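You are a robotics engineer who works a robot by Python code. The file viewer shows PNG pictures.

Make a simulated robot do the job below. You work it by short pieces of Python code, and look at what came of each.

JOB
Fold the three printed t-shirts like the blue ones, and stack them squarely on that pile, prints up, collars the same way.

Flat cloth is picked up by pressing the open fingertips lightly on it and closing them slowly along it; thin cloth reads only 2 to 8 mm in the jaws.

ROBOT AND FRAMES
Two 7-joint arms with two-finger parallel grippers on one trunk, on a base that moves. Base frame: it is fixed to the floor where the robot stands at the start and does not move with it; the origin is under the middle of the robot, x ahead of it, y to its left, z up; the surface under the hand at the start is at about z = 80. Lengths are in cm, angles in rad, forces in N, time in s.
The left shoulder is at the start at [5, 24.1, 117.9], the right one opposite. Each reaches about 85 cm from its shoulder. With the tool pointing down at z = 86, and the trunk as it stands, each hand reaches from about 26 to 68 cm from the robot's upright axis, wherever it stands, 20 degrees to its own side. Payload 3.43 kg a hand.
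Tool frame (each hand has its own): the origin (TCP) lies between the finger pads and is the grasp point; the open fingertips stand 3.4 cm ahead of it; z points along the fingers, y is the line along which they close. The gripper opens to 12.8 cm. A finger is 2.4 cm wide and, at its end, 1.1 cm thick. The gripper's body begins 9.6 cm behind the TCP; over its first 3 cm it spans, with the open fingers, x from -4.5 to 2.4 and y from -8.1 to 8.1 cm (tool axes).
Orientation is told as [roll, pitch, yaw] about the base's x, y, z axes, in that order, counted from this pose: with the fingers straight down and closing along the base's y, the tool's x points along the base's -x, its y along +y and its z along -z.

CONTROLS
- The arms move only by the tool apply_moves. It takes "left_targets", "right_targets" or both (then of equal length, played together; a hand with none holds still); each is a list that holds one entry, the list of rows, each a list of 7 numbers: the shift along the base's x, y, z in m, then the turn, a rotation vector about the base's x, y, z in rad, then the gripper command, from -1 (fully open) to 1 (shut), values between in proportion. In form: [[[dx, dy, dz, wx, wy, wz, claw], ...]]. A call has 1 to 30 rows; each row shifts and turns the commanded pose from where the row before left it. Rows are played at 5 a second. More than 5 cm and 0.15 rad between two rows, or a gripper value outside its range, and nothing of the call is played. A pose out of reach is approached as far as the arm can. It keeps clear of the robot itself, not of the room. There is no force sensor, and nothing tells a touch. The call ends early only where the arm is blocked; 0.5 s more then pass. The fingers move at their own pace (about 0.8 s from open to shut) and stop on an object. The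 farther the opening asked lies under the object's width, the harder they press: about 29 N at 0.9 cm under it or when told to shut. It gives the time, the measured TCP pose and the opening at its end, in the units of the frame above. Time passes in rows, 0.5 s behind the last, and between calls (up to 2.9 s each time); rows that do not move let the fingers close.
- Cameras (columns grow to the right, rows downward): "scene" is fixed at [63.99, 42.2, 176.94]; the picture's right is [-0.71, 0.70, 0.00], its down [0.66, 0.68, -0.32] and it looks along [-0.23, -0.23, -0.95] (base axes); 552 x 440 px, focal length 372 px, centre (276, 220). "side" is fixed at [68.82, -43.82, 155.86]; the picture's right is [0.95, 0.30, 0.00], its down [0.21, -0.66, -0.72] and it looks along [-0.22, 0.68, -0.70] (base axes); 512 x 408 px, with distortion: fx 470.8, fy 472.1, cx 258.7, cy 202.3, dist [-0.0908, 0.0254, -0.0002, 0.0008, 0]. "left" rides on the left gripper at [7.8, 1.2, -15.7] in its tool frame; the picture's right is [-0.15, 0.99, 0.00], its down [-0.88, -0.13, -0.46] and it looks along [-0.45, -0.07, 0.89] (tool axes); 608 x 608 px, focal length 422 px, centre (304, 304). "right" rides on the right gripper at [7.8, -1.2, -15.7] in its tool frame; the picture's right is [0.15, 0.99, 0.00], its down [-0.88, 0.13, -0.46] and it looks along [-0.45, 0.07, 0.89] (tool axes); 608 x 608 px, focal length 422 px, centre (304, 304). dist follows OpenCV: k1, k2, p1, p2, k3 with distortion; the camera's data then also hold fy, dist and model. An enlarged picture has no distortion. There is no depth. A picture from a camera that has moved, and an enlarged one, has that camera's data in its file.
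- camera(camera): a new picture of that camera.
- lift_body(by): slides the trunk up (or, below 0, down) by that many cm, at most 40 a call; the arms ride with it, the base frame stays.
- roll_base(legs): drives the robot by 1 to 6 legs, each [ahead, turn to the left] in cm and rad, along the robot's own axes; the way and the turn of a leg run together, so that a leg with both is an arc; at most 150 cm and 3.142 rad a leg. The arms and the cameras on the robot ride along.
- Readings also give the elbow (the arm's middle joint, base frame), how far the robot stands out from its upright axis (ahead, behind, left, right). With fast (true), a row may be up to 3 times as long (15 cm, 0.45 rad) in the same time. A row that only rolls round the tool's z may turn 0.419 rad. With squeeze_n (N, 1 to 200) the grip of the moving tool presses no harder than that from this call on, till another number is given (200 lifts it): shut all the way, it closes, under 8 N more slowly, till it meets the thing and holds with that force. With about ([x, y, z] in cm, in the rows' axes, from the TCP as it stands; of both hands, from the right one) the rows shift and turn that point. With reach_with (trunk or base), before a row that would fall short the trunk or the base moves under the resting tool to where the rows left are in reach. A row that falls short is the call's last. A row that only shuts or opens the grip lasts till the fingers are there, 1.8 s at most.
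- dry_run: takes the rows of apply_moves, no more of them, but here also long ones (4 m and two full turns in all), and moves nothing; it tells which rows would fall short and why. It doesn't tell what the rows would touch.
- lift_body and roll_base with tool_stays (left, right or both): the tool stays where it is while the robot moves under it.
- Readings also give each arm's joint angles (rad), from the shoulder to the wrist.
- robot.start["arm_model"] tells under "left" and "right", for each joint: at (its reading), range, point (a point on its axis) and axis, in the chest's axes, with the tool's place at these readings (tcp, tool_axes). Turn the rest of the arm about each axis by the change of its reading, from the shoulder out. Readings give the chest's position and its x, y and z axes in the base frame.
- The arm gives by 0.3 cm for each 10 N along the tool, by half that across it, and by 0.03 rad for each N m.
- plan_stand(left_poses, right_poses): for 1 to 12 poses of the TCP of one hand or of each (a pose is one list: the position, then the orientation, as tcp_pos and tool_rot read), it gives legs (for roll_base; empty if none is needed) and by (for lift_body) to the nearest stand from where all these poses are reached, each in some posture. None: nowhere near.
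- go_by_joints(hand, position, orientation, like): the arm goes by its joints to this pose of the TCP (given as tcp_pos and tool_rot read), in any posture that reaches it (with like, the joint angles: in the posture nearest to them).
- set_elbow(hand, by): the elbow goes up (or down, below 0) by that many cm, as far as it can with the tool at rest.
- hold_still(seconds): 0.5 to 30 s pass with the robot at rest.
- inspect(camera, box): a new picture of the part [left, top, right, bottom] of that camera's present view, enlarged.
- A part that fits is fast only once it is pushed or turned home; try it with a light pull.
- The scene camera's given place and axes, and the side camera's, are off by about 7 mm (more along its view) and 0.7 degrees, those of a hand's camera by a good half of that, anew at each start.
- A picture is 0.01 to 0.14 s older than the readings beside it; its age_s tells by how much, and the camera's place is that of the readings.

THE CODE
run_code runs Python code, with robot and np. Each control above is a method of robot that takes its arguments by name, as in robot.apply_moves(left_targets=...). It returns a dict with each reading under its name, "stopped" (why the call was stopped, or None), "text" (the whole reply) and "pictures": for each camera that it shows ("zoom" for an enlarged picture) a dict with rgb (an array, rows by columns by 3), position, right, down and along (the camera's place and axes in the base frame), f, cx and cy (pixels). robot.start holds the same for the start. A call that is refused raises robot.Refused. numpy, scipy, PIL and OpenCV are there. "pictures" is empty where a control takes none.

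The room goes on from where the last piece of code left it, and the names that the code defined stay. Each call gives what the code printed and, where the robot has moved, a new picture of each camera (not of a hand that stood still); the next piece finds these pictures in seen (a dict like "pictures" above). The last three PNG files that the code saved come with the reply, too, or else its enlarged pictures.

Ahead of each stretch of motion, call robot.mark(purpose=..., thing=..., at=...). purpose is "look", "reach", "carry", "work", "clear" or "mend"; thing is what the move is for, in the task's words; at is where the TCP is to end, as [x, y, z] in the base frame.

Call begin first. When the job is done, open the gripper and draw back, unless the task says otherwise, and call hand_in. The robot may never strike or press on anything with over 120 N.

Request:
begin()

```text
The code runs in /workdir/runs/start0.
time: 0.0
left_tcp_pos: [36.3, 24.94, 104.46]
left_tool_rot: [0.001, -0.002, 0.001]
left_opening: 12.76
left_joint angles: [-0.527, 2.281, 0.691, 2.135, 2.108, -1.29, 0.906]
left_elbow: [17.08, 46.95, 135.53]
right_tcp_pos: [43.07, -9.64, 103.43]
right_tool_rot: [0.0, 0.0, -0.001]
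right_opening: 12.78
right_joint angles: [1.67, 0.501, -1.401, 1.772, -1.44, 1.765, -1.85]
right_elbow: [32.94, -37.31, 121.05]
trunk travel left (down, up): [-35.0, 5.1]
robot x, y, heading: [-0.16, 0.09, 0.002]
stands out: [47.5, 28.0, 54.0, 43.4]
chest position: [0.0, 0.03, 117.87]
chest axes: [[1.0, 0.0, 0.0], [0.0, 1.0, 0.0], [0.0, 0.0, 1.0]]
at 0 s; pictures: scene, right, left, side
```

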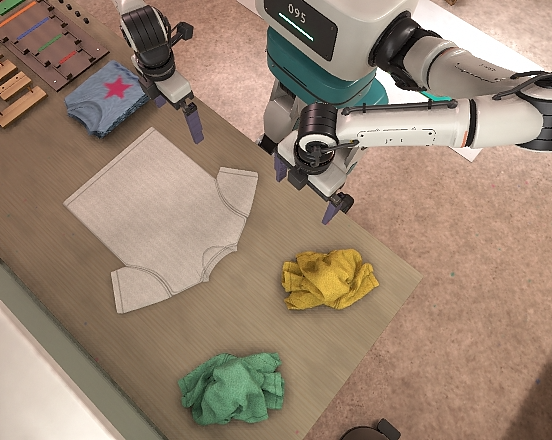

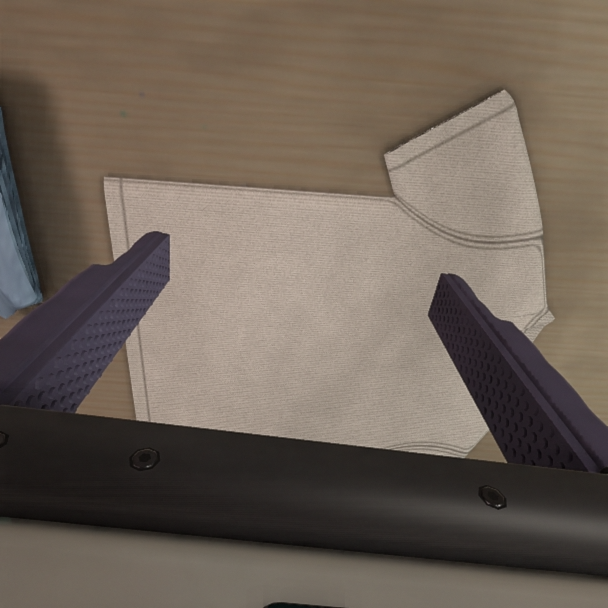

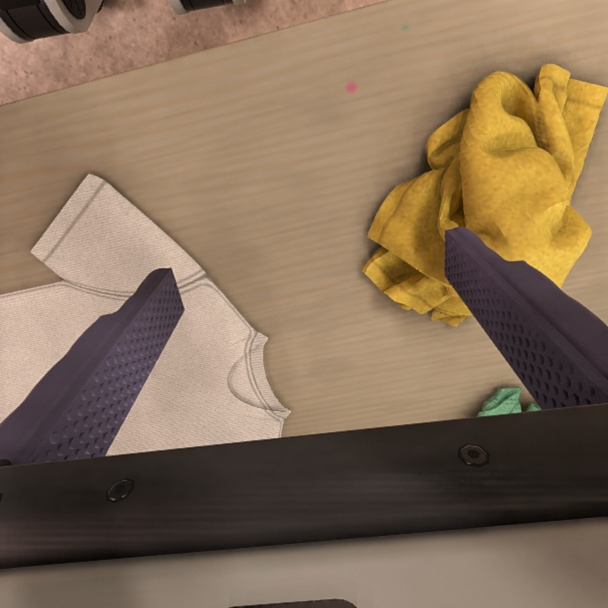

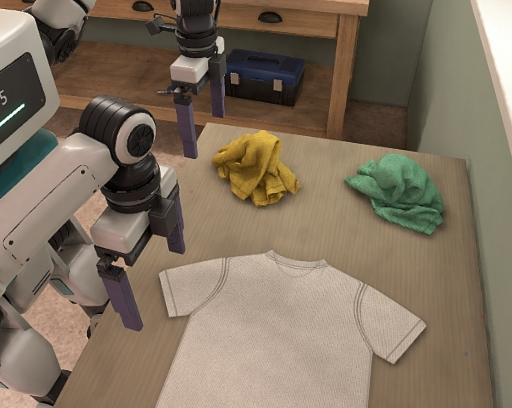

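```python
import numpy as np, cv2
from PIL import Image
print(robot.start.keys())
for k,v in robot.start['pictures'].items():
    print(k,{a:(b if a!='rgb' else b.shape) for a,b in v.items()})
print(robot.start['arm_model'])
r=robot.inspect(camera='scene',box=[40,40,180,160])
r=robot.inspect(camera='scene',box=[40,100,290,330])
r=robot.inspect(camera='scene',box=[160,220,420,440])
```

```text
dict_keys(['stopped', 'text', 'time', 'left_tcp_pos', 'left_tool_rot', 'left_opening', 'left_joint angles', 'left_elbow', 'right_tcp_pos', 'right_tool_rot', 'right_opening', 'right_joint angles', 'right_elbow', 'trunk travel left (down, up)', 'robot x, y, heading', 'stands out', 'chest position', 'chest axes', 'pictures', 'arm_model'])
scene {'position': array([ 63.99,  42.2 , 176.94]), 'right': array([-0.7141,  0.7   ,  0.    ]), 'down': array([ 0.6621,  0.6754, -0.3248]), 'along': array([-0.2274, -0.232 , -0.9458]), 'f': 371.7, 'cx': 276.0, 'cy': 220.0, 'age_s': 0.097, 'rgb': (440, 552, 3)}
right {'position': array([ 35.29, -10.74, 119.18]), 'right': array([-1.459e-01,  9.893e-01, -5.000e-04]), 'down': array([0.8802, 0.13  , 0.4564]), 'along': array([ 0.4516,  0.0661, -0.8897]), 'f': 421.5, 'cx': 304.0, 'cy': 304.0, 'age_s': 0.036, 'rgb': (608, 608, 3)}
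left {'position': array([ 28.62,  26.11, 120.39]), 'right': array([ 0.1459,  0.9893, -0.001 ]), 'down': array([ 0.88  , -0.1293,  0.457 ]), 'along': array([ 0.4521, -0.0676, -0.8894]), 'f': 421.5, 'cx': 304.0, 'cy': 304.0, 'age_s': 0.044, 'rgb': (608, 608, 3)}
side {'position': array([ 68.82, -43.82, 155.86]), 'right': array([0.9532, 0.3024, 0.    ]), 'down': array([ 0.2108, -0.6644, -0.717 ]), 'along': array([-0.2168,  0.6834, -0.6971]), 'f': 470.8, 'cx': 258.7, 'cy': 202.3, 'fy': 472.1, 'dist': array([-0.0908,  0.0254, -0.0002,  0.0008,  0.    ]), 'model': 'radial', 'age_s': 0.066, 'rgb': (408, 512, 3)}
{'left': {'at': [-0.52744, 2.28149, 0.69028, 2.13454, 2.10783, -1.29015, 0.90652], 'range': [[-1.15192, 2.96706], [-0.40143, 2.56563], [-2.56563, 2.56563], [0.03491, 2.51327], [-2.86234, 2.86234], [-2.00713, 2.00713], [-3.00197, 3.00197]], 'point': [[5.0, 17.68, 0.0], [5.0, 24.12, 0.0], [8.05, 31.16, 5.24], [17.0, 46.78, 17.53], [24.22, 40.36, 15.86], [36.32, 24.93, 10.21], [36.32, 24.93, 4.71]], 'axis': [[0.0, -1.0, 0.0], [0.8641, 0.0, -0.5034], [-0.3284, -0.7579, -0.5637], [0.2561, 0.503, -0.8255], [-0.593, 0.7561, 0.2768], [-0.7869, -0.6171, -0.0003], [-0.0005, 0.0, 1.0]], 'slides': [False, False, False, False, False, False, False], 'tcp': [36.33, 24.93, -13.39], 'tool_axes': [[-1.0, -0.0007, -0.0005], [-0.0007, 1.0, 0.0], [0.0005, 0.0, -1.0]]}, 'right': {'at': [1.67115, 0.50108, -1.40185, 1.77203, -1.43972, 1.76488, -1.8504], 'range': [[-1.15192, 2.96706], [-0.40143, 2.56563], [-2.56563, 2.56563], [0.03491, 2.51327], [-2.86234, 2.86234], [-2.00713, 2.00713], [-3.00197, 3.00197]], 'point': [[5.0, -17.67, 0.0], [5.0, -24.11, 0.0], [13.12, -28.58, 0.82], [32.96, -37.28, 3.15], [37.45, -28.82, 5.26], [42.97, -9.58, 9.2], [42.98, -9.58, 3.7]], 'axis': [[0.0, -1.0, 0.0],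 [0.1002, 0.0, -0.995], [0.8726, -0.4804, 0.0879], [-0.1791, -0.1475, 0.9727], [0.2707, 0.9431, 0.1928], [-0.9611, 0.276, -0.0007], [0.0007, -0.0002, -1.0]], 'slides': [False, False, False, False, False, False, False], 'tcp': [42.99, -9.58, -14.4], 'tool_axes': [[-1.0, 0.0, -0.0007], [0.0, 1.0, -0.0002], [0.0007, -0.0002, -1.0]]}}
at 0 s; pictures: 002_zoom.png, 003_zoom.png, 004_zoom.png
```

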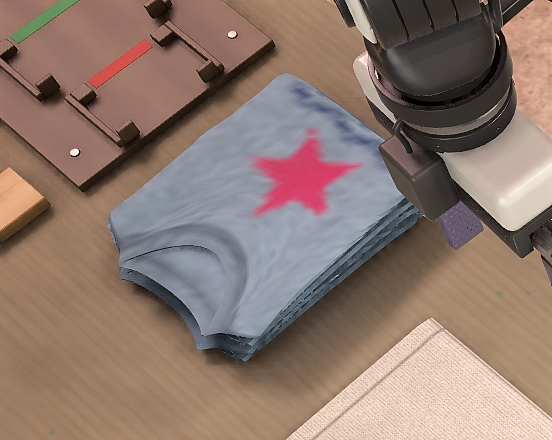

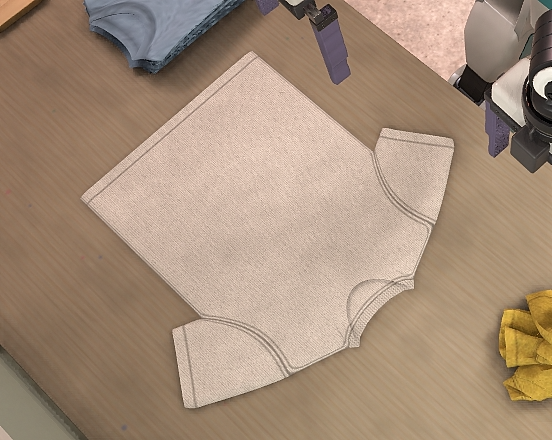

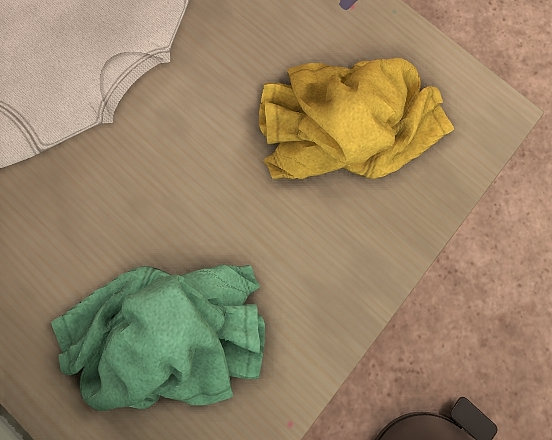

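```python
def proj(c,P):
    P=np.asarray(P,float); d=P-np.array(c['position'])
    x=d@np.array(c['right']); y=d@np.array(c['down']); z=d@np.array(c['along'])
    x=x/z; y=y/z
    if c.get('dist') is not None:
        k1,k2,p1,p2,k3=c['dist']; r2=x*x+y*y; rad=1+k1*r2+k2*r2*r2+k3*r2**3
        x,y=x*rad+2*p1*x*y+p2*(r2+2*x*x), y*rad+p1*(r2+2*y*y)+2*p2*x*y
    return np.stack([c['cx']+c['f']*x, c['cy']+c.get('fy',c['f'])*y],-1)
def ray(c,uv):
    u,v=uv
    if c.get('dist') is not None:
        K=np.array([[c['f'],0,c['cx']],[0,c.get('fy',c['f']),c['cy']],[0,0,1]])
        x,y=cv2.undistortPoints(np.array([[[u,v]]],float),K,np.array(c['dist']))[0,0]
    else:
        x=(u-c['cx'])/c['f']; y=(v-c['cy'])/c['f']
    d=x*np.array(c['right'])+y*np.array(c['down'])+np.array(c['along'])
    return np.array(c['position'],float), d/np.linalg.norm(d)
def onz(c,uv,z=80):
    o,d=ray(c,uv); return o+d*(z-o[2])/d[2]
def tri(*obs):
    A=np.zeros((3,3));b=np.zeros(3);R=[]
    for c,uv in obs:
        o,d=ray(c,uv);M=np.eye(3)-np.outer(d,d);A+=M;b+=M@o;R.append((o,M))
    p=np.linalg.solve(A,b); return p,[round(float(np.linalg.norm(M@(p-o))),2) for o,M in R]
def ortho(c,x0,x1,y0,y1,z=80,s=8,grid=5,name=None):
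    # picture: up = +x, left = +y
    W=int((y1-y0)*s);H=int((x1-x0)*s)
    Y=y1-(np.arange(W)+.5)/s; X=x1-(np.arange(H)+.5)/s
    P=np.stack([np.repeat(X[:,None],W,1),np.repeat(Y[None],H,0),np.full((H,W),z)],-1)
    uv=proj(c,P).astype(np.float32)-0.5
    im=cv2.remap(np.ascontiguousarray(c['rgb']),uv[...,0],uv[...,1],cv2.INTER_CUBIC)
    if grid:
        ov=im.copy()
        for x in range(int(np.ceil(x0/grid))*grid,int(x1)+1,grid):
            r=int((x1-x)*s); cv2.line(ov,(0,r),(W,r),(255,255,255) if x%10 else (0,255,255),1)
        for y in range(int(np.ceil(y0/grid))*grid,int(y1)+1,grid):
            q=int((y1-y)*s); cv2.line(ov,(q,0),(q,H),(255,255,255) if y%10 else (0,255,255),1)
        im=cv2.addWeighted(ov,.25,im,.75,0)
        for x in range(int(np.ceil(x0/grid))*grid,int(x1)+1,grid):
            cv2.putText(im,str(x),(2,int((x1-x)*s)+4),0,.4,(255,255,0),1)
        for y in range(int(np.ceil(y0/grid))*grid,int(y1)+1,grid):
            cv2.putText(im,str(y),(int((y1-y)*s)-8,12),0,.4,(255,255,0),1)
    if name: Image.fromarray(im).save(name)
    return im
S0=robot.start['pictures']
ortho(S0['scene'],10,100,-70,65,s=8,name='o1.png')
ortho(S0['side'],10,100,-70,65,s=8,name='o2.png')
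```

```text
at 0 s; pictures: o1.png, o2.png
```

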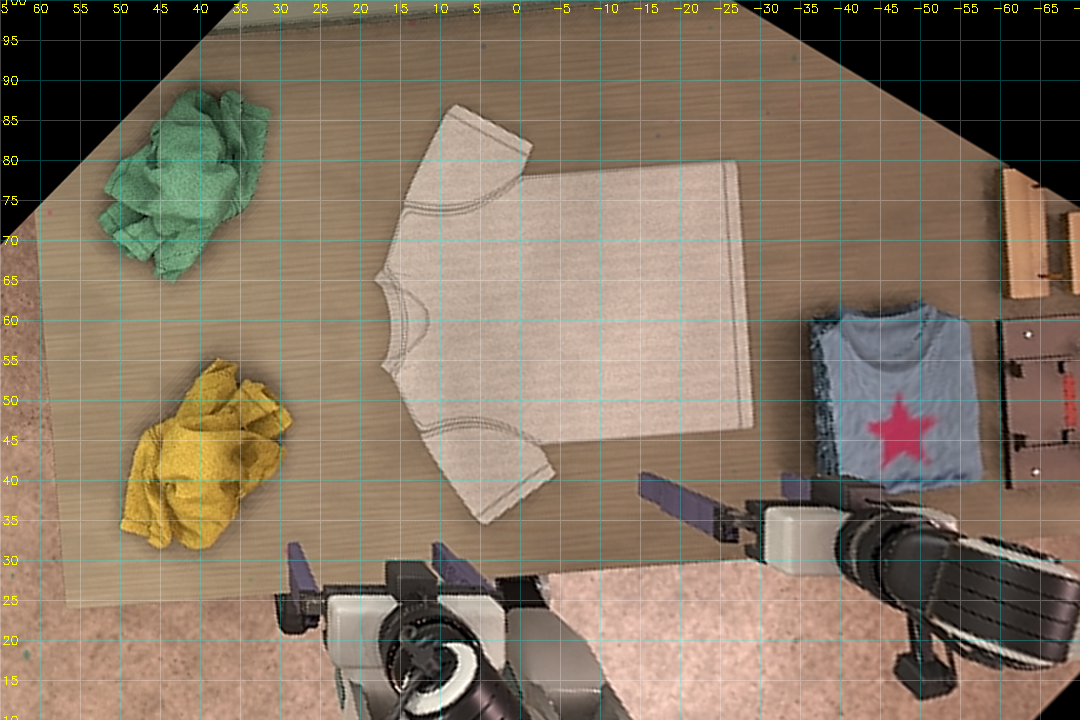

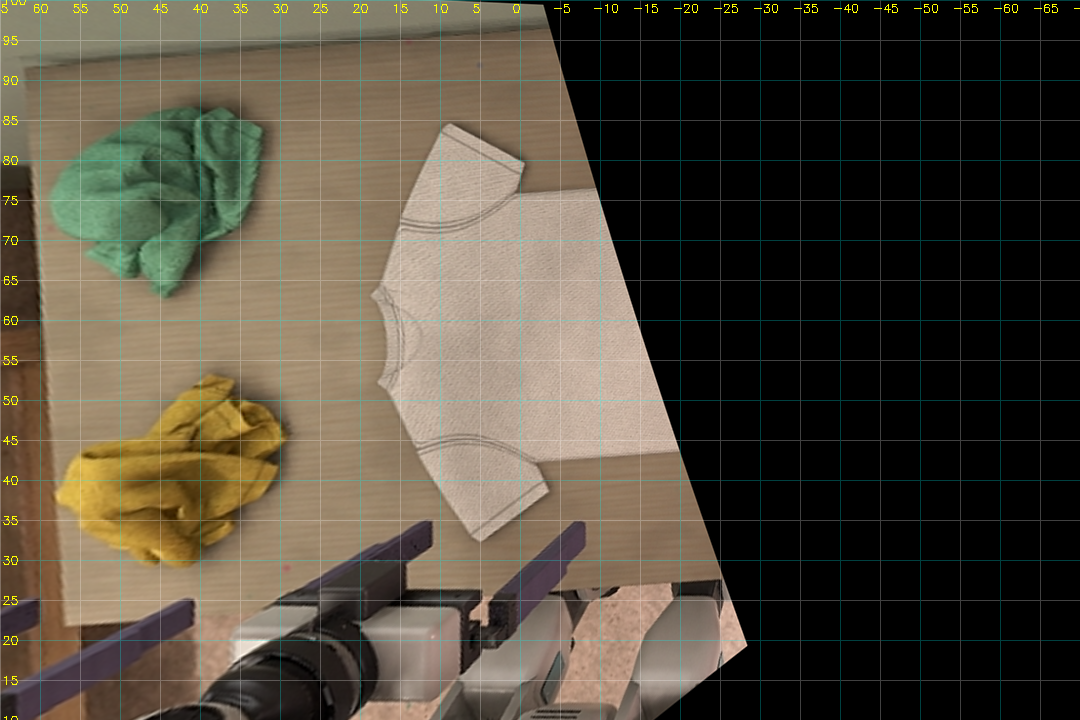

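```python
a=ortho(S0['left'],15,75,-40,55,s=10,name='o1.png')
b=ortho(S0['right'],15,85,-45,30,s=10,name='o2.png')
z=robot.inspect(camera='side',box=[80,60,280,340])
```

```text
at 0 s; pictures: o1.png, o2.png
```

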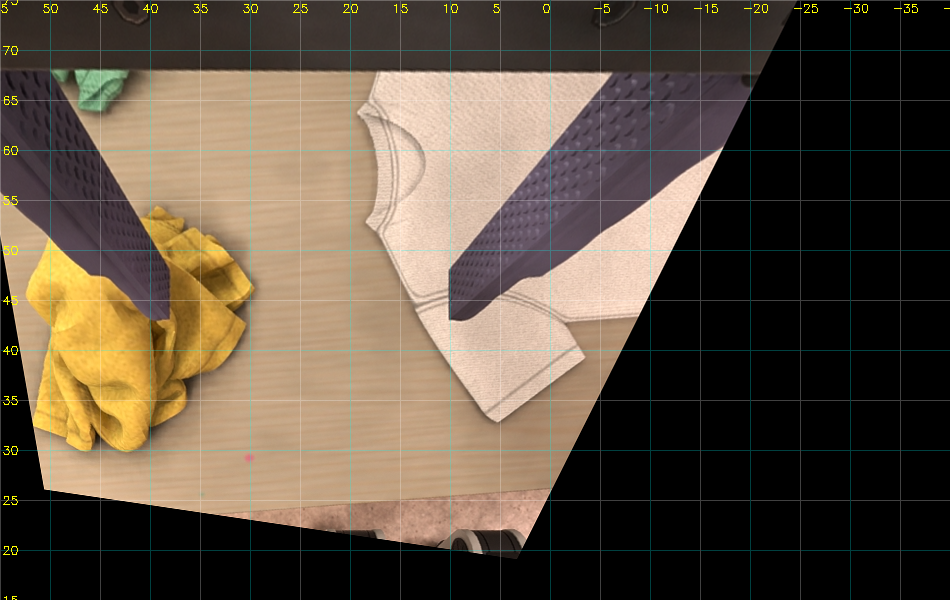

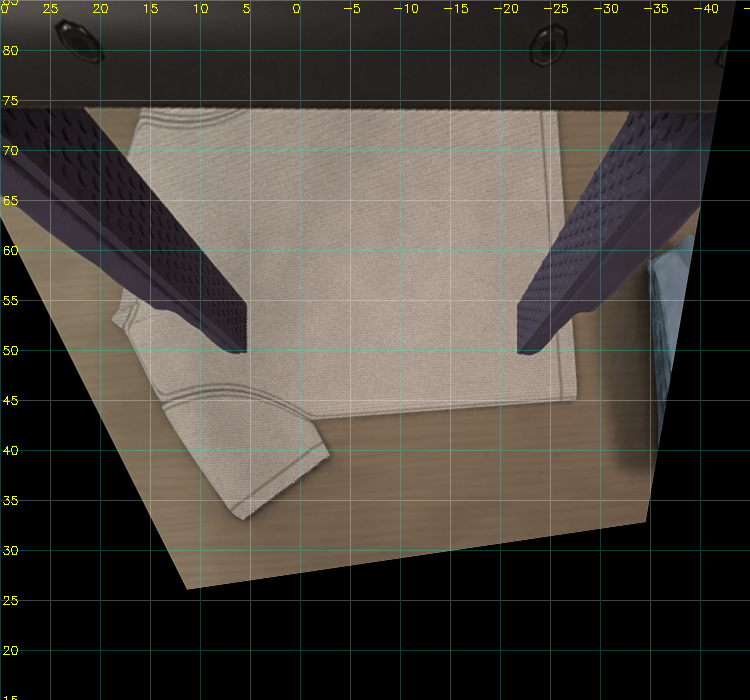

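```python
zp=robot.inspect(camera='scene',box=[58,58,156,142])['pictures']['zoom']
zy=robot.inspect(camera='scene',box=[274,234,388,324])['pictures']['zoom']
zg=robot.inspect(camera='scene',box=[172,340,292,436])['pictures']['zoom']
print({k:v for k,v in zp.items() if k!='rgb'},zp['rgb'].shape)
```

```text
{'position': array([ 63.99,  42.2 , 176.94]), 'right': array([-0.7141,  0.7   ,  0.    ]), 'down': array([ 0.6621,  0.6754, -0.3248]), 'along': array([-0.2274, -0.232 , -0.9458]), 'f': 1947.2, 'cx': 1161.2, 'cy': 848.6, 'age_s': 0.097} (440, 552, 3)
at 0 s; pictures: 006_zoom.png, 007_zoom.png, 008_zoom.png
```

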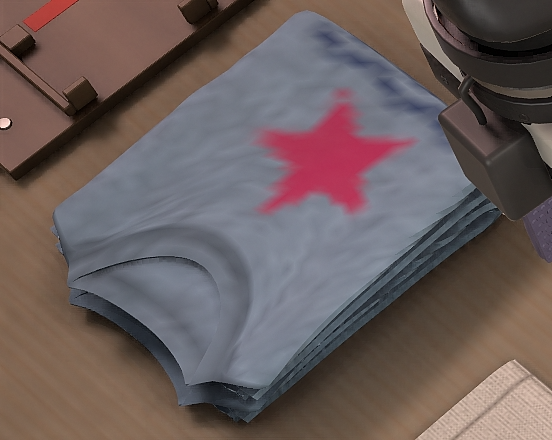

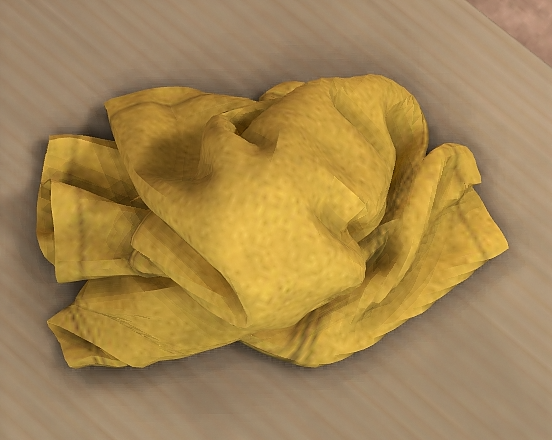

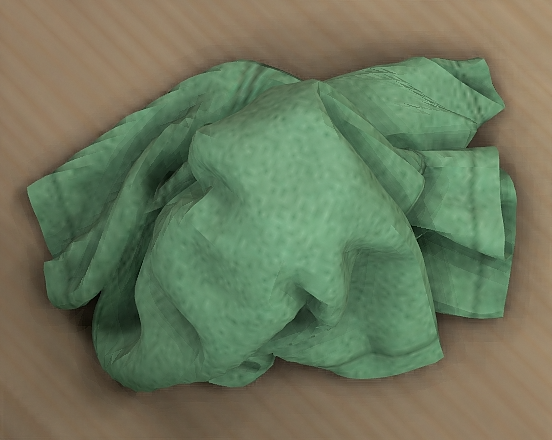

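```python
zy2=robot.inspect(camera='side',box=[200,120,312,212])['pictures']['zoom']
zg2=robot.inspect(camera='side',box=[338,146,454,240])['pictures']['zoom']
zr=robot.inspect(camera='right',box=[0,90,230,320])['pictures']['zoom']
```

```text
at 0 s; pictures: 009_zoom.png, 010_zoom.png, 011_zoom.png
```

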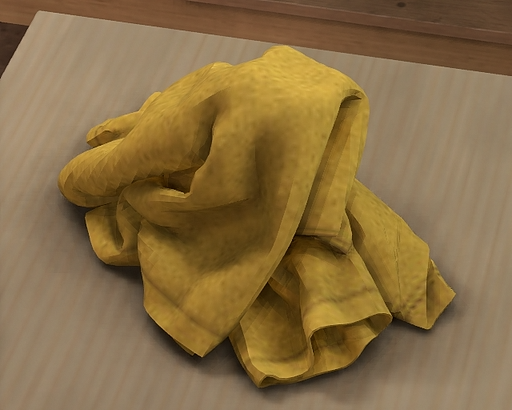

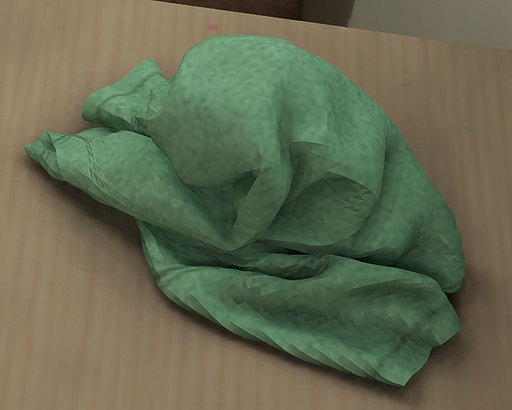

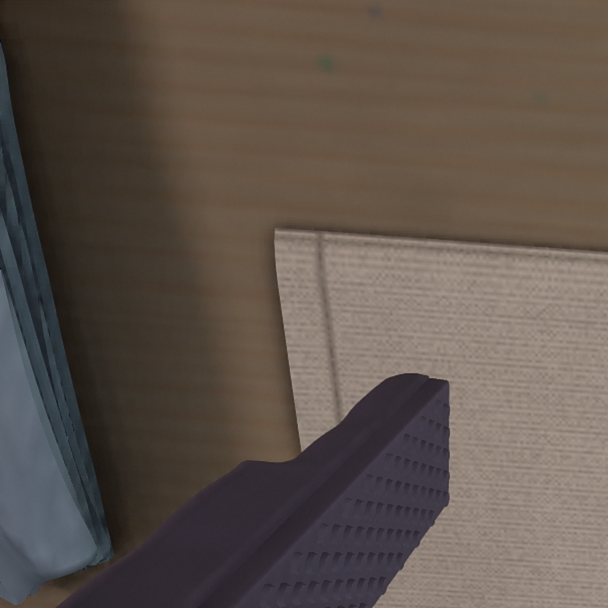

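```python
from scipy.optimize import least_squares
from scipy.spatial.transform import Rotation as Rot
def o2p(c,col,row,x1,y1,s): return proj(c,[x1-row/s,y1-col/s,80])
obs=[]
for cam,(x1,y1,s),pts in [('scene',(100,65,8),dict(A=(485,524),B=(555,473),C=(753,427),D=(381,367),E=(374,279),F=(456,104),G=(533,146),H=(737,161),T=(67,607))),
 ('side',(100,65,8),dict(A=(481,541),B=(550,491),D=(377,383),E=(371,295),F=(446,123),G=(525,162),T=(65,626))),
 ('left',(75,55,10),dict(A=(497,422),B=(586,357),D=(365,222),E=(357,113))),
 ('right',(85,30,10),dict(A=(243,520),B=(330,455),C=(577,400),D=(112,319)))]:
    for k,(q,r) in pts.items(): obs.append((cam,k,o2p(S0[cam],q,r,x1,y1,s)))
def tile(cam,pts,half=12,n=4,name='t.png',marks=None):
    ims=[];cs=[]
    for p in pts:
        u,v=p; z=robot.inspect(camera=cam,box=[int(u-half*4),int(v-half*4),int(u+half*4),int(v+half*4)])['pictures']['zoom']
        ims.append(z['rgb']);cs.append(z)
    return cs
zs=robot.inspect(camera='scene',box=[220,20,400,180])['pictures']['zoom']
zs2=robot.inspect(camera='side',box=[0,200,200,408])['pictures']['zoom']
zs3=robot.inspect(camera='side',box=[130,40,270,170])['pictures']['zoom']
```

```text
at 0 s; pictures: 012_zoom.png, 013_zoom.png, 014_zoom.png
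```

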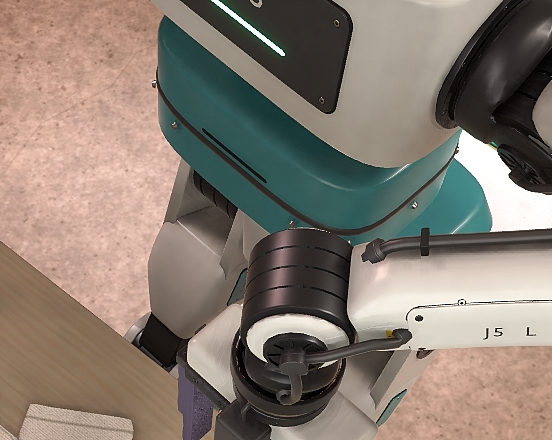

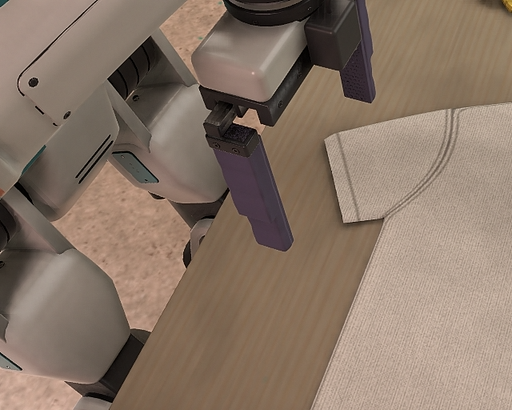

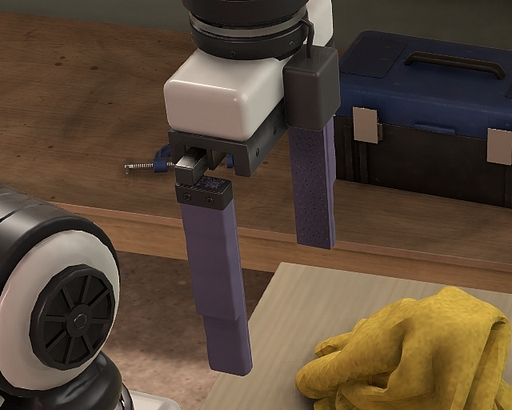

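```python
zs4=robot.inspect(camera='scene',box=[140,70,240,150])['pictures']['zoom']
zs5=robot.inspect(camera='scene',box=[260,150,360,230])['pictures']['zoom']
for z in (zs4,zs5):
  print(proj(z,[[43.07,-9.64+7.49,100.03],[43.07,-9.64-6.39,100.03],[36.3,24.94+7.48,101.06],[36.3,24.94-6.38,101.06]]).round())
print(proj(zs3,[[36.3,17.46,101.06],[36.3,31.32,101.06]]).round(),proj(zs2,[[43.07,-17.13,100.03],[43.07,-3.25,100.03]]).round())
```

```text
[[ 374.  387.]
 [ 169.  192.]
 [1078.  818.]
 [ 828.  589.]]
[[-286.  -53.]
 [-491. -248.]
 [ 418.  378.]
 [ 168.  149.]]
[[233. 371.]
 [316. 246.]] [[281. 244.]
 [363.  98.]]
at 0 s; pictures: 015_zoom.png, 016_zoom.png
```

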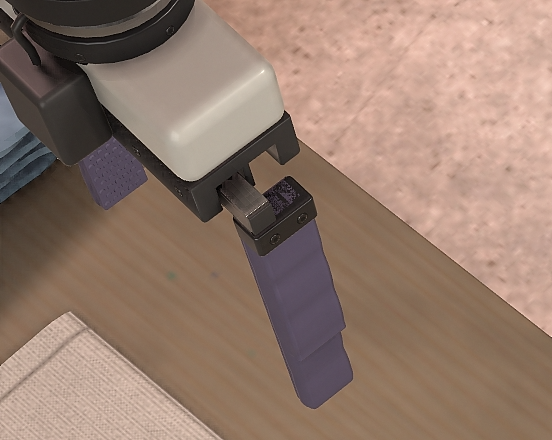

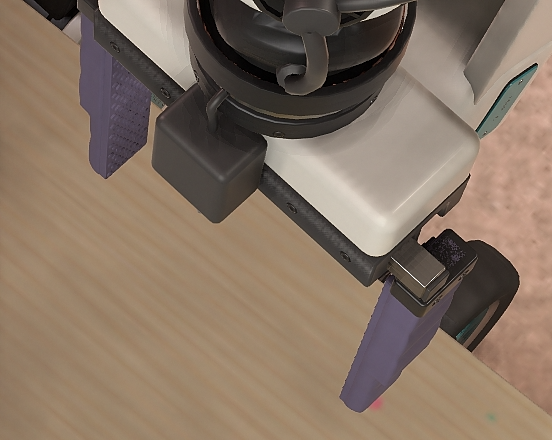

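```python
def z2p(z,base,uv):
    o,d=ray(z,uv); return proj(base,o+d*100)
known=[('scene',[43.07,-9.64+7.3,100.03],z2p(zs4,S0['scene'],(334,395))),
('scene',[43.07,-9.64-6.39,100.03],z2p(zs4,S0['scene'],(127,194))),
('scene',[36.3,24.94+7.3,101.06],z2p(zs5,S0['scene'],(380,394))),
('scene',[36.3,24.94-6.38,101.06],z2p(zs5,S0['scene'],(126,162))),
('side',[36.3,17.6,101.06],z2p(zs3,S0['side'],(230,373))),
('side',[36.3,31.32,101.06],z2p(zs3,S0['side'],(314,247))),
('side',[43.07,-17.0,100.03],z2p(zs2,S0['side'],(273,247))),
('side',[43.07,-3.25,100.03],z2p(zs2,S0['side'],(357,100))),
# inner tip edges in the hand cameras
('right',[43.07-1.2,-9.64-6.39,100.03],(168,236)),('right',[43.07+1.2,-9.64-6.39,100.03],(170,279)),
('right',[43.07-1.2,-9.64+6.39,100.03],(441,274)),('right',[43.07+1.2,-9.64+6.39,100.03],(429,315)),
('left',[36.3-1.2,24.94-6.38,101.06],(171,268)),('left',[36.3+1.2,24.94-6.38,101.06],(184,309)),
('left',[36.3-1.2,24.94+6.38,101.06],(444,232)),('left',[36.3+1.2,24.94+6.38,101.06],(445,275))]
cams=['scene','side','left','right']; names=sorted(set(k for _,k,_ in obs))
def corr(c,p):
    c=dict(c); B=np.array([c['right'],c['down'],c['along']]).T
    B2=B@Rot.from_rotvec(p[3:6]).as_matrix()
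    c['position']=np.array(c['position'])+B@p[:3]; c['right'],c['down'],c['along']=B2.T
    return c
def res(x):
    C={n:corr(S0[n],x[6*i:6*i+6]) for i,n in enumerate(cams)}
    zt=x[24]; P={n:[x[25+2*i],x[26+2*i],zt+(0 if n=='T' else .3)] for i,n in enumerate(names)}
    r=[]
    for cam,k,uv in obs: r+=list((proj(C[cam],P[k])-uv)/(0.6 if cam in('scene','side') else 1.2))
    for cam,p,uv in known: r+=list((proj(C[cam],p)-np.array(uv))/(0.7 if cam in('scene','side') else 2.5))
    for i,n in enumerate(cams):
        s=1 if i<2 else .55
        r+=list(x[6*i:6*i+3]/(np.array([.6,.6,1.])*s))+list(x[6*i+3:6*i+6]/(.01*s))
    r.append((zt-80)/.7)
    return np.array(r)
x0=np.r_[np.zeros(24),80,np.concatenate([onz(S0['scene'],[uv for c,k,uv in obs if c=='scene' and k==n][0])[:2] for n in names])]
sol=least_squares(res,x0); x=sol.x
CP={n:x[6*i:6*i+6] for i,n in enumerate(cams)}
print(np.round(sol.fun,1)); print({k:v.round(3) for k,v in CP.items()}); print('z',x[24])
G={n:x[25+2*i:27+2*i].round(1) for i,n in enumerate(names)};print(G)
def fix(c,name):
    # apply mount correction (also valid for enlarged pictures)
    return corr(c,CP[name])
def cam(name): return fix(robot.camera(camera=name)['pictures'][name],name)
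def zoom(name,box): return fix(robot.inspect(camera=name,box=[int(b) for b in box])['pictures']['zoom'],name)
zpf=fix(zp,'scene')
ortho(zpf,30,68,-62,-28,z=84,s=20,name='o1.png');
```

```text
[-0.   0.2  0.1 -0.1  0.9 -0.4 -0.7  0.2 -0.7 -0.6  1.5  0.6 -0.6  0.7
 -0.  -0.   0.2 -0.  -0.1 -0.3  0.7  0.4  0.2 -0.2 -0.3 -0.9  0.3  1.2
 -0.6  0.   0.1  0.4 -0.6  0.1  0.5 -0.2 -0.5 -0.   0.1  0.6  0.3  0.3
 -0.3 -0.7 -0.3  0.6  0.6 -0.4 -0.8 -0.9  0.2  0.2 -1.1 -0.3  1.   0.4
 -1.  -0.9 -0.8 -0.1  0.5 -0.4  0.7  0.8  1.  -1.   0.   0.8 -0.4 -0.5
 -1.2  0.5  0.5 -0.7  0.8  0.5 -0.2 -1.3 -0.7  0.7  0.2 -0.2  0.6  0.6
  1.9 -0.9  0.7  0.3  0.9  0.4 -0.2 -0.2 -0.5 -1.2  1.  -0.3 -0.5 -0.3
 -0.4 -1.1  0.6  0.7  0.6 -0.9 -0.2]
{'scene': array([ 0.1  , -0.145,  0.639,  0.006,  0.019, -0.009]), 'side': array([ 0.421,  0.181,  0.88 ,  0.004, -0.002, -0.002]), 'left': array([-0.169, -0.402,  0.563, -0.002, -0.003, -0.002]), 'right': array([-0.118, -0.37 ,  0.337,  0.004,  0.003, -0.005])}
z 79.85237113287788
{'A': array([32.7,  5.3]), 'B': array([39. , -3.3]), 'C': array([ 44.7, -27.5]), 'D': array([52.2, 18.3]), 'E': array([63.1, 19.1]), 'F': array([84.5,  9.6]), 'G': array([79.6, -0.1]), 'H': array([ 77.7, -25.1]), 'T': array([21.7, 57.4])}
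at 0 s; pictures: o1.png
```

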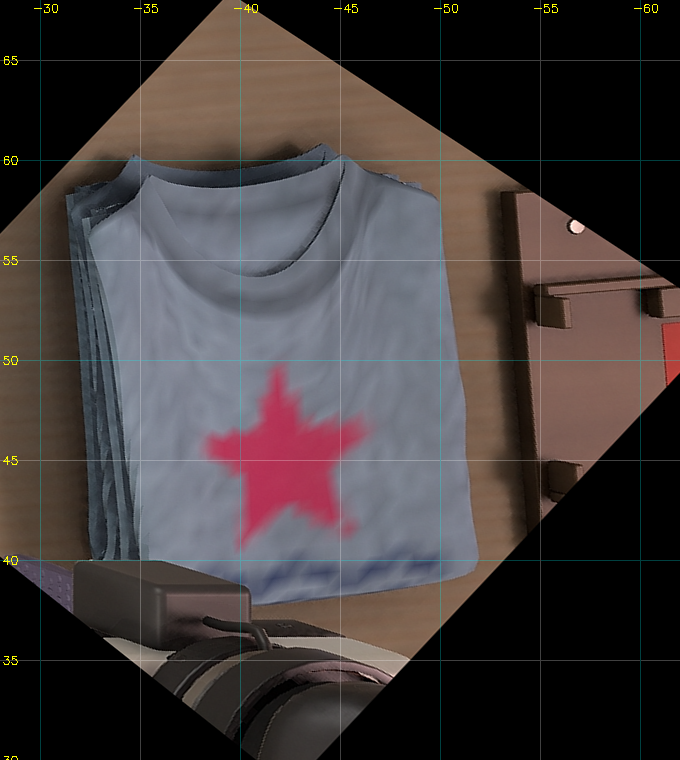

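```python
a=fix(zs,'scene'); b=fix(zs2,'side')
print('knee',tri((a,(170,338)),(b,(120,372))))
print('thigh',tri((a,(165,255)),(b,(50,262))))
print('waist',tri((a,(175,124)),(fix(S0['side'],'side'),(20,185))))
AM=robot.start['arm_model']
def fk(hand,q,chest=(0,0,117.87),yaw=0):
    m=AM[hand]; R=np.eye(3); t=np.zeros(3); pts=[]
    for i in range(7):
        p=np.array(m['point'][i]); ax=np.array(m['axis'][i]); ax=ax/np.linalg.norm(ax)
        pts.append(R@p+t)
        Ri=Rot.from_rotvec(ax*(q[i]-m['at'][i])).as_matrix()
        t=t+R@(p-Ri@p); R=R@Ri
    Rc=Rot.from_euler('z',yaw).as_matrix()
    P=Rc@(R@np.array(m['tcp'])+t)+chest; T=Rc@R@np.array(m['tool_axes']).T
    return P,T,np.array(pts)@Rc.T+chest
print(fk('left',AM['left']['at'])[2].round(1))
for h in('left','right'):
    pts=fk(h,AM[h]['at'])[2]; print(np.linalg.norm(pts[3]-pts[1]),np.linalg.norm(pts[5]-pts[3]))
    q=list(AM[h]['at']);q[3]=0.035;pts=fk(h,q)[2];print('max',np.linalg.norm(pts[5]-pts[1]))
z=robot.inspect(camera='left',box=[0,0,300,150])
print(robot.plan_stand(left_poses=[[82,8,83,0,-0.5,0]],right_poses=[[76.5,-23,83,0,-0.4,0]]))
print(robot.plan_stand(left_poses=[[82,8,83,0,0,0]],right_poses=[[76.5,-23,83,0,0,0]]))
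print(robot.plan_stand(left_poses=[[82,8,83,0,-0.25,0]],right_poses=[[76.5,-23,83,0,0,0]]))
```

```text
knee (array([  8.77621517, -12.98828837,  47.18426747]), [0.07, 0.07])
thigh (array([  9.96733725, -12.05481885,  71.33325396]), [1.46, 1.46])
waist (array([ 17.86083456,  -3.15684782, 106.32414304]), [1.16, 1.16])
[[  5.   17.7 117.9]
 [  5.   24.1 117.9]
 [  8.   31.2 123.1]
 [ 17.   46.8 135.4]
 [ 24.2  40.4 133.7]
 [ 36.3  24.9 128.1]
 [ 36.3  24.9 122.6]]
31.060851565918153 30.071037561081926
max 61.06132762058682
31.06658977100641 30.06813263240669
max 61.06482899073514
{'stopped': None, 'text': 'legs: None\nby: None', 'legs': None, 'by': None, 'pictures': {}}
{'stopped': None, 'text': 'legs: None\nby: None', 'legs': None, 'by': None, 'pictures': {}}
{'stopped': None, 'text': 'legs: None\nby: None', 'legs': None, 'by': None, 'pictures': {}}
at 0 s; pictures: scene, side, 017_zoom.png
```

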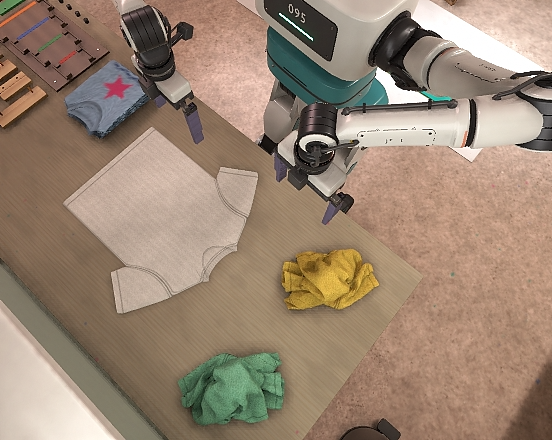

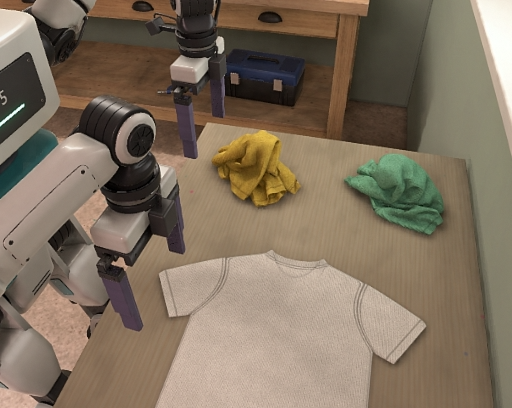

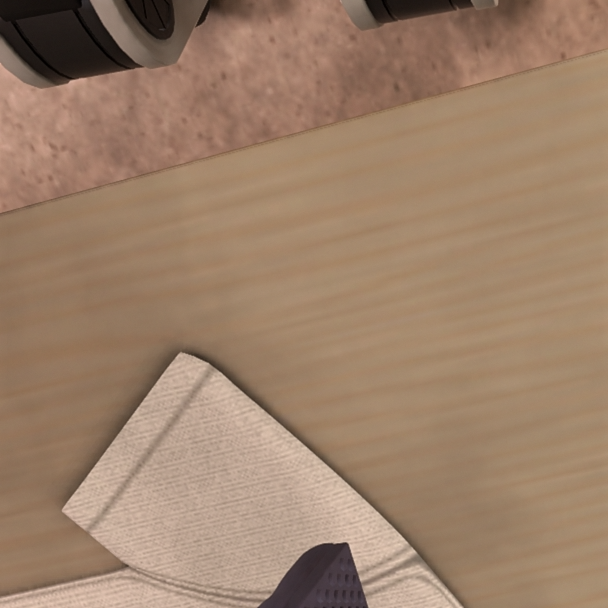

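```python
for X,p in [(60,0),(66,0),(70,0),(74,0),(78,0),(74,-.5),(78,-.5),(82,-.5),(78,-.8),(82,-.8),(86,-.8)]:
    r=robot.plan_stand(left_poses=[[X,8,83,0,p,0]]); print(X,p,r['legs'],r['by'])
r=robot.dry_run(left_targets=[[[.40,-.15,-.2,0,-.8,0,0]]]);print(r['text'])
r=robot.dry_run(right_targets=[[[.335,-.135,-.2,0,-.8,0,0]]]);print(r['text'])
```

```text
60 0 [[0.0, -0.785], [10.61, 0.0], [0.0, 0.785]] -10.0
66 0 [[0.0, -0.785], [10.61, 0.0], [0.0, 0.524]] 0.0
70 0 [[0.0, -1.047]] 0.0
74 0 [[0.0, -1.047]] -10.0
78 0 [[7.5, 0.0], [0.0, -1.571]] -20.0
74 -0.5 [[7.5, 0.0], [0.0, -0.262]] 0.0
78 -0.5 [[0.0, -0.785], [10.61, 0.0], [0.0, 0.524]] -10.0
82 -0.5 [[0.0, -1.047]] 0.0
78 -0.8 [[7.5, 0.0], [0.0, -0.262]] 0.0
82 -0.8 [[0.0, -0.785], [10.61, 0.0], [0.0, 0.524]] -10.0
86 -0.8 [[0.0, -1.047]] 0.0
left hand would fall short: row 1 (row 1: joint 1, 2 at its end (1 is at the shoulder); short by 23.7 cm and 0.384 rad; another posture of the arm reaches the last pose; with reach_with the robot looks for a place from which the rows are in reach)
every row is in reach
at 0 s; pictures: scene, side
```

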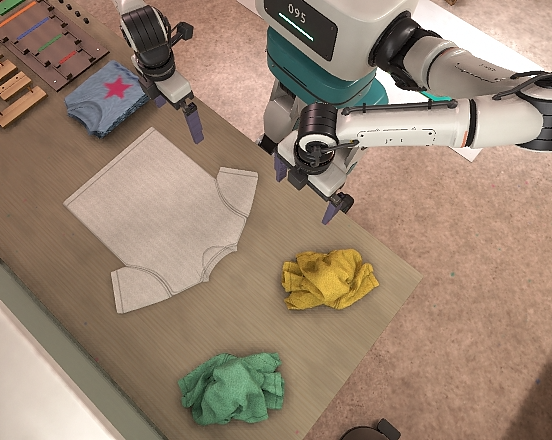

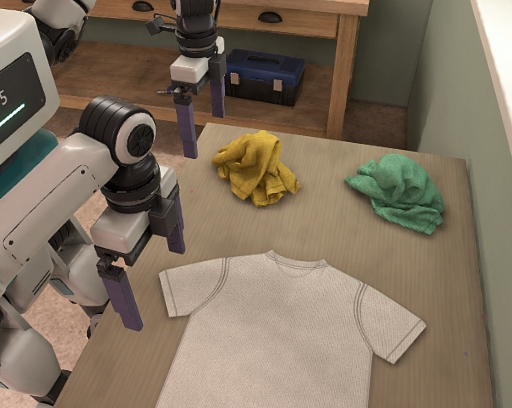

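```python
R0=np.diag([-1.,1,-1])
def RT(rpy): return Rot.from_euler('xyz',rpy).as_matrix()@R0
def rpy_of(T): return Rot.from_matrix(T@R0).as_euler('xyz')
LIM=np.array(AM['left']['range'])
def ik(hand,P,T,q0,chest=(0,0,117.87),yaw=0,w=.02,margin=.08):
    q0=np.array(q0,float)
    def f(q):
        p,t,_=fk(hand,q,chest,yaw)
        return np.r_[p-P,30*Rot.from_matrix(t@T.T).as_rotvec(),w*(q-q0)]
    s=least_squares(f,np.clip(q0,LIM[:,0]+margin+1e-3,LIM[:,1]-margin-1e-3),bounds=(LIM[:,0]+margin,LIM[:,1]-margin))
    return s.x,np.linalg.norm(s.fun[:6])
qR=np.array(AM['right']['at'])
print(np.round(AM['left']['axis'],2));print(np.round(AM['right']['axis'],2))
rng=np.random.default_rng(0)
def sols(hand,P,rpy,chest,yaw=0,n=25):
    out=[]
    for i in range(n):
        q,e=ik(hand,np.array(P,float),RT(rpy),rng.uniform(LIM[:,0],LIM[:,1]),chest,yaw,w=.005)
        if e<.1: out.append(np.r_[q,fk(hand,q,chest,yaw)[2][3]])
    out=np.array(out); return out[np.argsort(out[:,-1])] if len(out) else out
np.set_printoptions(suppress=True,linewidth=160,precision=2)
print(sols('left',[36,3,83.4],[0,0,-1.5],(8,0,117.87)))
print(sols('left',[81,5,83.4],[0,-.55,0],(8,0,117.87)))
print(sols('right',[46,-25,83.4],[0,0,1.64],(8,0,117.87)))
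```

```text
[[ 0.   -1.    0.  ]
 [ 0.86  0.   -0.5 ]
 [-0.33 -0.76 -0.56]
 [ 0.26  0.5  -0.83]
 [-0.59  0.76  0.28]
 [-0.79 -0.62 -0.  ]
 [-0.    0.    1.  ]]
[[ 0.   -1.    0.  ]
 [ 0.1   0.   -1.  ]
 [ 0.87 -0.48  0.09]
 [-0.18 -0.15  0.97]
 [ 0.27  0.94  0.19]
 [-0.96  0.28 -0.  ]
 [ 0.   -0.   -1.  ]]
[[  0.82   0.3   -1.29   2.13   0.94  -1.93   0.11  35.36  31.57  97.64]
 [  0.82   0.3   -1.29   2.13   0.94  -1.93   0.11  35.36  31.57  97.64]
 [  0.82   0.3   -1.29   2.13   0.94  -1.93   0.11  35.36  31.57  97.64]
 [  1.     0.34  -1.46   2.13   1.07  -1.77   0.21  38.34  32.56 102.01]
 [  1.32   0.33  -1.74   2.13   1.23  -1.49   0.33  41.89  32.34 109.97]
 [  1.34   0.33  -1.76   2.13  -1.89   1.47  -2.8   42.14  32.2  110.77]
 [  1.38   0.32  -1.8    2.13  -1.88   1.43  -2.79  42.44  31.97 111.85]
 [  1.84   0.12  -2.19   2.13  -1.65   0.94  -2.69  43.19  26.07 124.9 ]]
[[  1.14  -0.23  -0.5    0.4    0.11  -1.02   0.48  40.91  16.09 106.87]
 [  1.3   -0.13  -1.48   0.4    1.01  -0.92   0.68  42.44  18.27 109.88]
 [  1.35  -0.13  -1.71   0.4    1.22  -0.87   0.71  42.67  18.24 110.82]
 [  1.35  -0.13  -1.74   0.4   -1.88   0.87  -2.43  42.71  18.23 110.97]
 [  1.37  -0.13  -1.83   0.4   -1.8    0.85  -2.42  42.77  18.15 111.32]
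 [  1.38  -0.13  -1.88   0.4    1.39  -0.84   0.72  42.8   18.08 111.53]
 [  1.38  -0.13  -1.89   0.4    1.4   -0.84   0.72  42.81  18.07 111.56]
 [  1.4   -0.14  -1.98   0.4    1.5   -0.82   0.72  42.85  17.93 111.94]]
[[  0.47   0.75  -0.58   2.06   0.94  -1.93  -0.84  25.03 -44.4   97.65]
 [  0.47   0.75  -0.58   2.06   0.94  -1.93  -0.84  25.03 -44.4   97.65]
 [  0.48   0.76  -0.6    2.06  -2.19   1.91   2.32  25.15 -44.74  98.07]
 [  0.52   0.81  -0.66   2.06   0.99  -1.87  -0.79  25.54 -45.64  99.32]
 [  0.95   1.    -1.21   2.06  -1.94   1.57   2.5   28.23 -49.24 107.8 ]
 [  1.25   1.03  -1.57   2.06  -1.85   1.41   2.55  29.72 -49.71 112.36]
 [  1.66   0.98  -2.06   2.06  -1.73   1.19   2.61  31.79 -48.84 118.57]
 [ -1.03   2.49   0.47   2.06   1.66  -0.73  -0.52  35.48 -42.31 129.21]]
at 0 s; pictures: none, as the robot has not moved
```

```python
from scipy.interpolate import PchipInterpolator
from scipy.spatial.transform import Slerp
ST=dict(robot.start)
CMD={}
def sync(h=None):
    for k in ([h] if h else ['left','right']):
        w=CMD[k]['w'] if k in CMD else 12.8
        CMD[k]=dict(p=np.array(ST[k+'_tcp_pos'],float),T=RT(ST[k+'_tool_rot']),w=w)
sync()
def note(r,quiet=False):
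    for k,v in r.items():
        if k not in('pictures','text'): ST[k]=v
    if not quiet:
        print('t',r.get('time'),'stop',r['stopped'],'base',ST['robot x, y, heading'],'chest',ST['chest position'])
        for h in('left','right'):
            print(' ',h,ST[h+'_tcp_pos'],ST[h+'_tool_rot'],'open',ST[h+'_opening'],'| cmd',CMD[h]['p'].round(2),'q',np.round(ST[h+'_joint angles'],2))
    return r
def seg(h,way,start=None):
    """way: list of (rows, pos|None, rpy|T|None, opening|None); smooth through the points -> list of poses"""
    s=start or CMD[h]; t=[0];P=[s['p']];Ts=[s['T']];W=[s['w']]
    for n,p,o,w in way:
        t.append(t[-1]+n); P.append(P[-1] if p is None else np.array(p,float))
        Ts.append(Ts[-1] if o is None else (RT(o) if np.ndim(o)==1 else np.array(o))); W.append(W[-1] if w is None else w)
    tt=np.arange(1,t[-1]+1)
    Pp=PchipInterpolator(t,np.array(P))(tt); Tt=Slerp(t,Rot.from_matrix(Ts))(tt).as_matrix(); Ww=np.interp(tt,t,W)
    return [dict(p=a,T=b,w=c) for a,b,c in zip(Pp,Tt,Ww)]
def rows_of(h,poses,start=None):
    s=start or CMD[h]; out=[]
    for q in poses:
        out.append([*((q['p']-s['p'])/100),*Rot.from_matrix(q['T']@s['T'].T).as_rotvec(),float(np.clip(1-2*q['w']/12.8,-1,1))]); s=q
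    return [[float(v) for v in r] for r in out]
def pad(L,R):
    n=max(len(L or []),len(R or []))
    return [(X+[X[-1]]*(n-len(X)) if X else None) for X in (L,R)]+[n]
def dry(L=None,R=None):
    L,R,n=pad(L,R); kw={}
    idx=np.unique(np.linspace(0,n-1,min(n,30)).round().astype(int))
    for h,X in(('left',L),('right',R)):
        if X:
            rr=np.array(rows_of(h,X)); print(h,'n',n,'max step',(np.linalg.norm(rr[:,:3],axis=1).max()*100).round(2),np.linalg.norm(rr[:,3:6],axis=1).max().round(3))
            kw[h+'_targets']=[rows_of(h,[X[i] for i in idx])]
    t=robot.dry_run(**kw)['text']; print(t); return 'every row is in reach' in t and 'fall short' not in t
def play(L=None,R=None,quiet=False,**opt):
    L,R,n=pad(L,R)
    for i in range(0,n,30):
        kw={}
        for h,X in(('left',L),('right',R)):
            if X: kw[h+'_targets']=[rows_of(h,X[i:i+30])]
        r=robot.apply_moves(**kw,**opt)
        for h,X in(('left',L),('right',R)):
            if X: CMD[h]=dict(X[i:i+30][-1])
        note(r,quiet or i+30<n)
        if r['stopped']:
            print(r['text']); sync(); raise RuntimeError('stopped: '+str(r['stopped']))
    return r
M=np.array([61.2,-26.3]); ang=np.radians(4.3)
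def SH(a,b,z): return np.r_[M+a*np.array([-np.sin(ang),np.cos(ang)])+b*np.array([np.cos(ang),np.sin(ang)]),z]
print(SH(31,-23,83),SH(2.5,-15,83))
qL=np.array(ST['left_joint angles'])
for tgt,rp in [([38,8,98],[0,0,-1.5]),([38,10,100],[0,0,-.8])]:
  q1,e=ik('left',np.array(tgt,float),RT(rp),[1.3,.4,-1.7,2.1,1.2,-1.4,.3],(0,0,117.87));print(q1,e)
  for s in np.linspace(0,1,7):
    p,T,pts=fk('left',qL+(q1-qL)*s);print(p.round(1),T[:,2].round(2),pts[3].round(0))
```

```text
[35.94  2.89 83.  ] [ 46.05 -24.93  83.  ]
[ 1.57  0.51 -1.45  1.98  1.62 -1.68 -0.03] 1.4673944030330004e-05
[ 36.3  24.9 104.5] [ 0. -0. -1.] [ 17.  47. 135.]
[ 36.4  33.8 105.1] [ 0.08 -0.1  -0.99] [  9.  52. 130.]
[ 35.8  35.6 101.8] [ 0.1  -0.28 -0.96] [  6.  55. 122.]
[36.8 30.3 98.2] [ 0.04 -0.44 -0.9 ] [ 10.  55. 113.]
[38.  21.1 97. ] [-0.07 -0.48 -0.87] [ 18.  51. 109.]
[38.  12.4 97.4] [-0.13 -0.33 -0.94] [ 27.  45. 111.]
[38.  8. 98.] [ 0. -0. -1.] [ 33.  37. 118.]
[ 1.62  0.57 -1.43  2.    1.68 -1.7   0.64] 1.2810375763558869e-05
[ 36.3  24.9 104.5] [ 0. -0. -1.] [ 17.  47. 135.]
[ 36.3  33.7 105.4] [ 0.08 -0.1  -0.99] [  9.  52. 131.]
[ 35.6  35.5 102.7] [ 0.1  -0.27 -0.96] [  6.  55. 122.]
[36.5 30.6 99.6] [ 0.05 -0.43 -0.9 ] [  9.  55. 114.]
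[37.7 22.1 98.6] [-0.05 -0.48 -0.88] [ 17.  52. 110.]
[37.8 14.  99.2] [-0.12 -0.33 -0.94] [ 26.  46. 112.]
[ 38.  10. 100.] [ 0. -0. -1.] [ 32.  39. 119.]
at 0 s; pictures: none, as the robot has not moved
```

```python
robot.mark(purpose='reach',thing='grey t-shirt, near sleeve and hem corner',at=[36,3,83.3])
note(robot.roll_base(legs=[[8,0]])); sync()
YW=-np.pi/2+ang
ch=ST['chest position']
tgt=np.array([36.5,4.5,94.])
q1,e=ik('left',tgt,RT([0,0,YW]),[1.4,.4,-1.8,2.1,1.3,-1.4,.3],ch);print(q1,e)
qL=np.array(ST['left_joint angles'])
for s in np.linspace(0,1,7):
    p,T,pts=fk('left',qL+(q1-qL)*s,ch);print(p.round(1),T[:,2].round(2),pts[3].round(0))
```

```text
t 1.4 stop None base [7.76, -0.15, -0.007] chest [7.88, -0.03, 117.93]
  left [44.24, 24.97, 104.53] [0.001, -0.002, 0.001] open 12.76 | cmd [ 36.3   24.94 104.46] q [-0.53  2.28  0.69  2.13  2.11 -1.29  0.91]
  right [50.88, -9.64, 103.56] [0.0, 0.0, -0.001] open 12.78 | cmd [ 43.07  -9.64 103.43] q [ 1.67  0.5  -1.4   1.77 -1.44  1.76 -1.85]
[ 1.59  0.39 -1.6   2.22  1.57 -1.54  0.34] 7.838563362802557e-06
[ 44.2  24.9 104.6] [ 0. -0. -1.] [ 25.  47. 135.]
[ 43.3  33.  103.9] [ 0.07 -0.12 -0.99] [ 17.  52. 130.]
[42.2 32.5 99.9] [ 0.07 -0.32 -0.94] [ 14.  55. 121.]
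[42.3 24.7 96.7] [ 0.   -0.49 -0.87] [ 19.  54. 112.]
[41.3 14.1 96.2] [-0.12 -0.52 -0.85] [ 27.  50. 108.]
[38.2  6.1 95.9] [-0.18 -0.34 -0.92] [ 37.  43. 110.]
[36.5  4.5 94. ] [-0. -0. -1.] [ 42.  34. 118.]
at 1 s; pictures: scene, right, left, side
```

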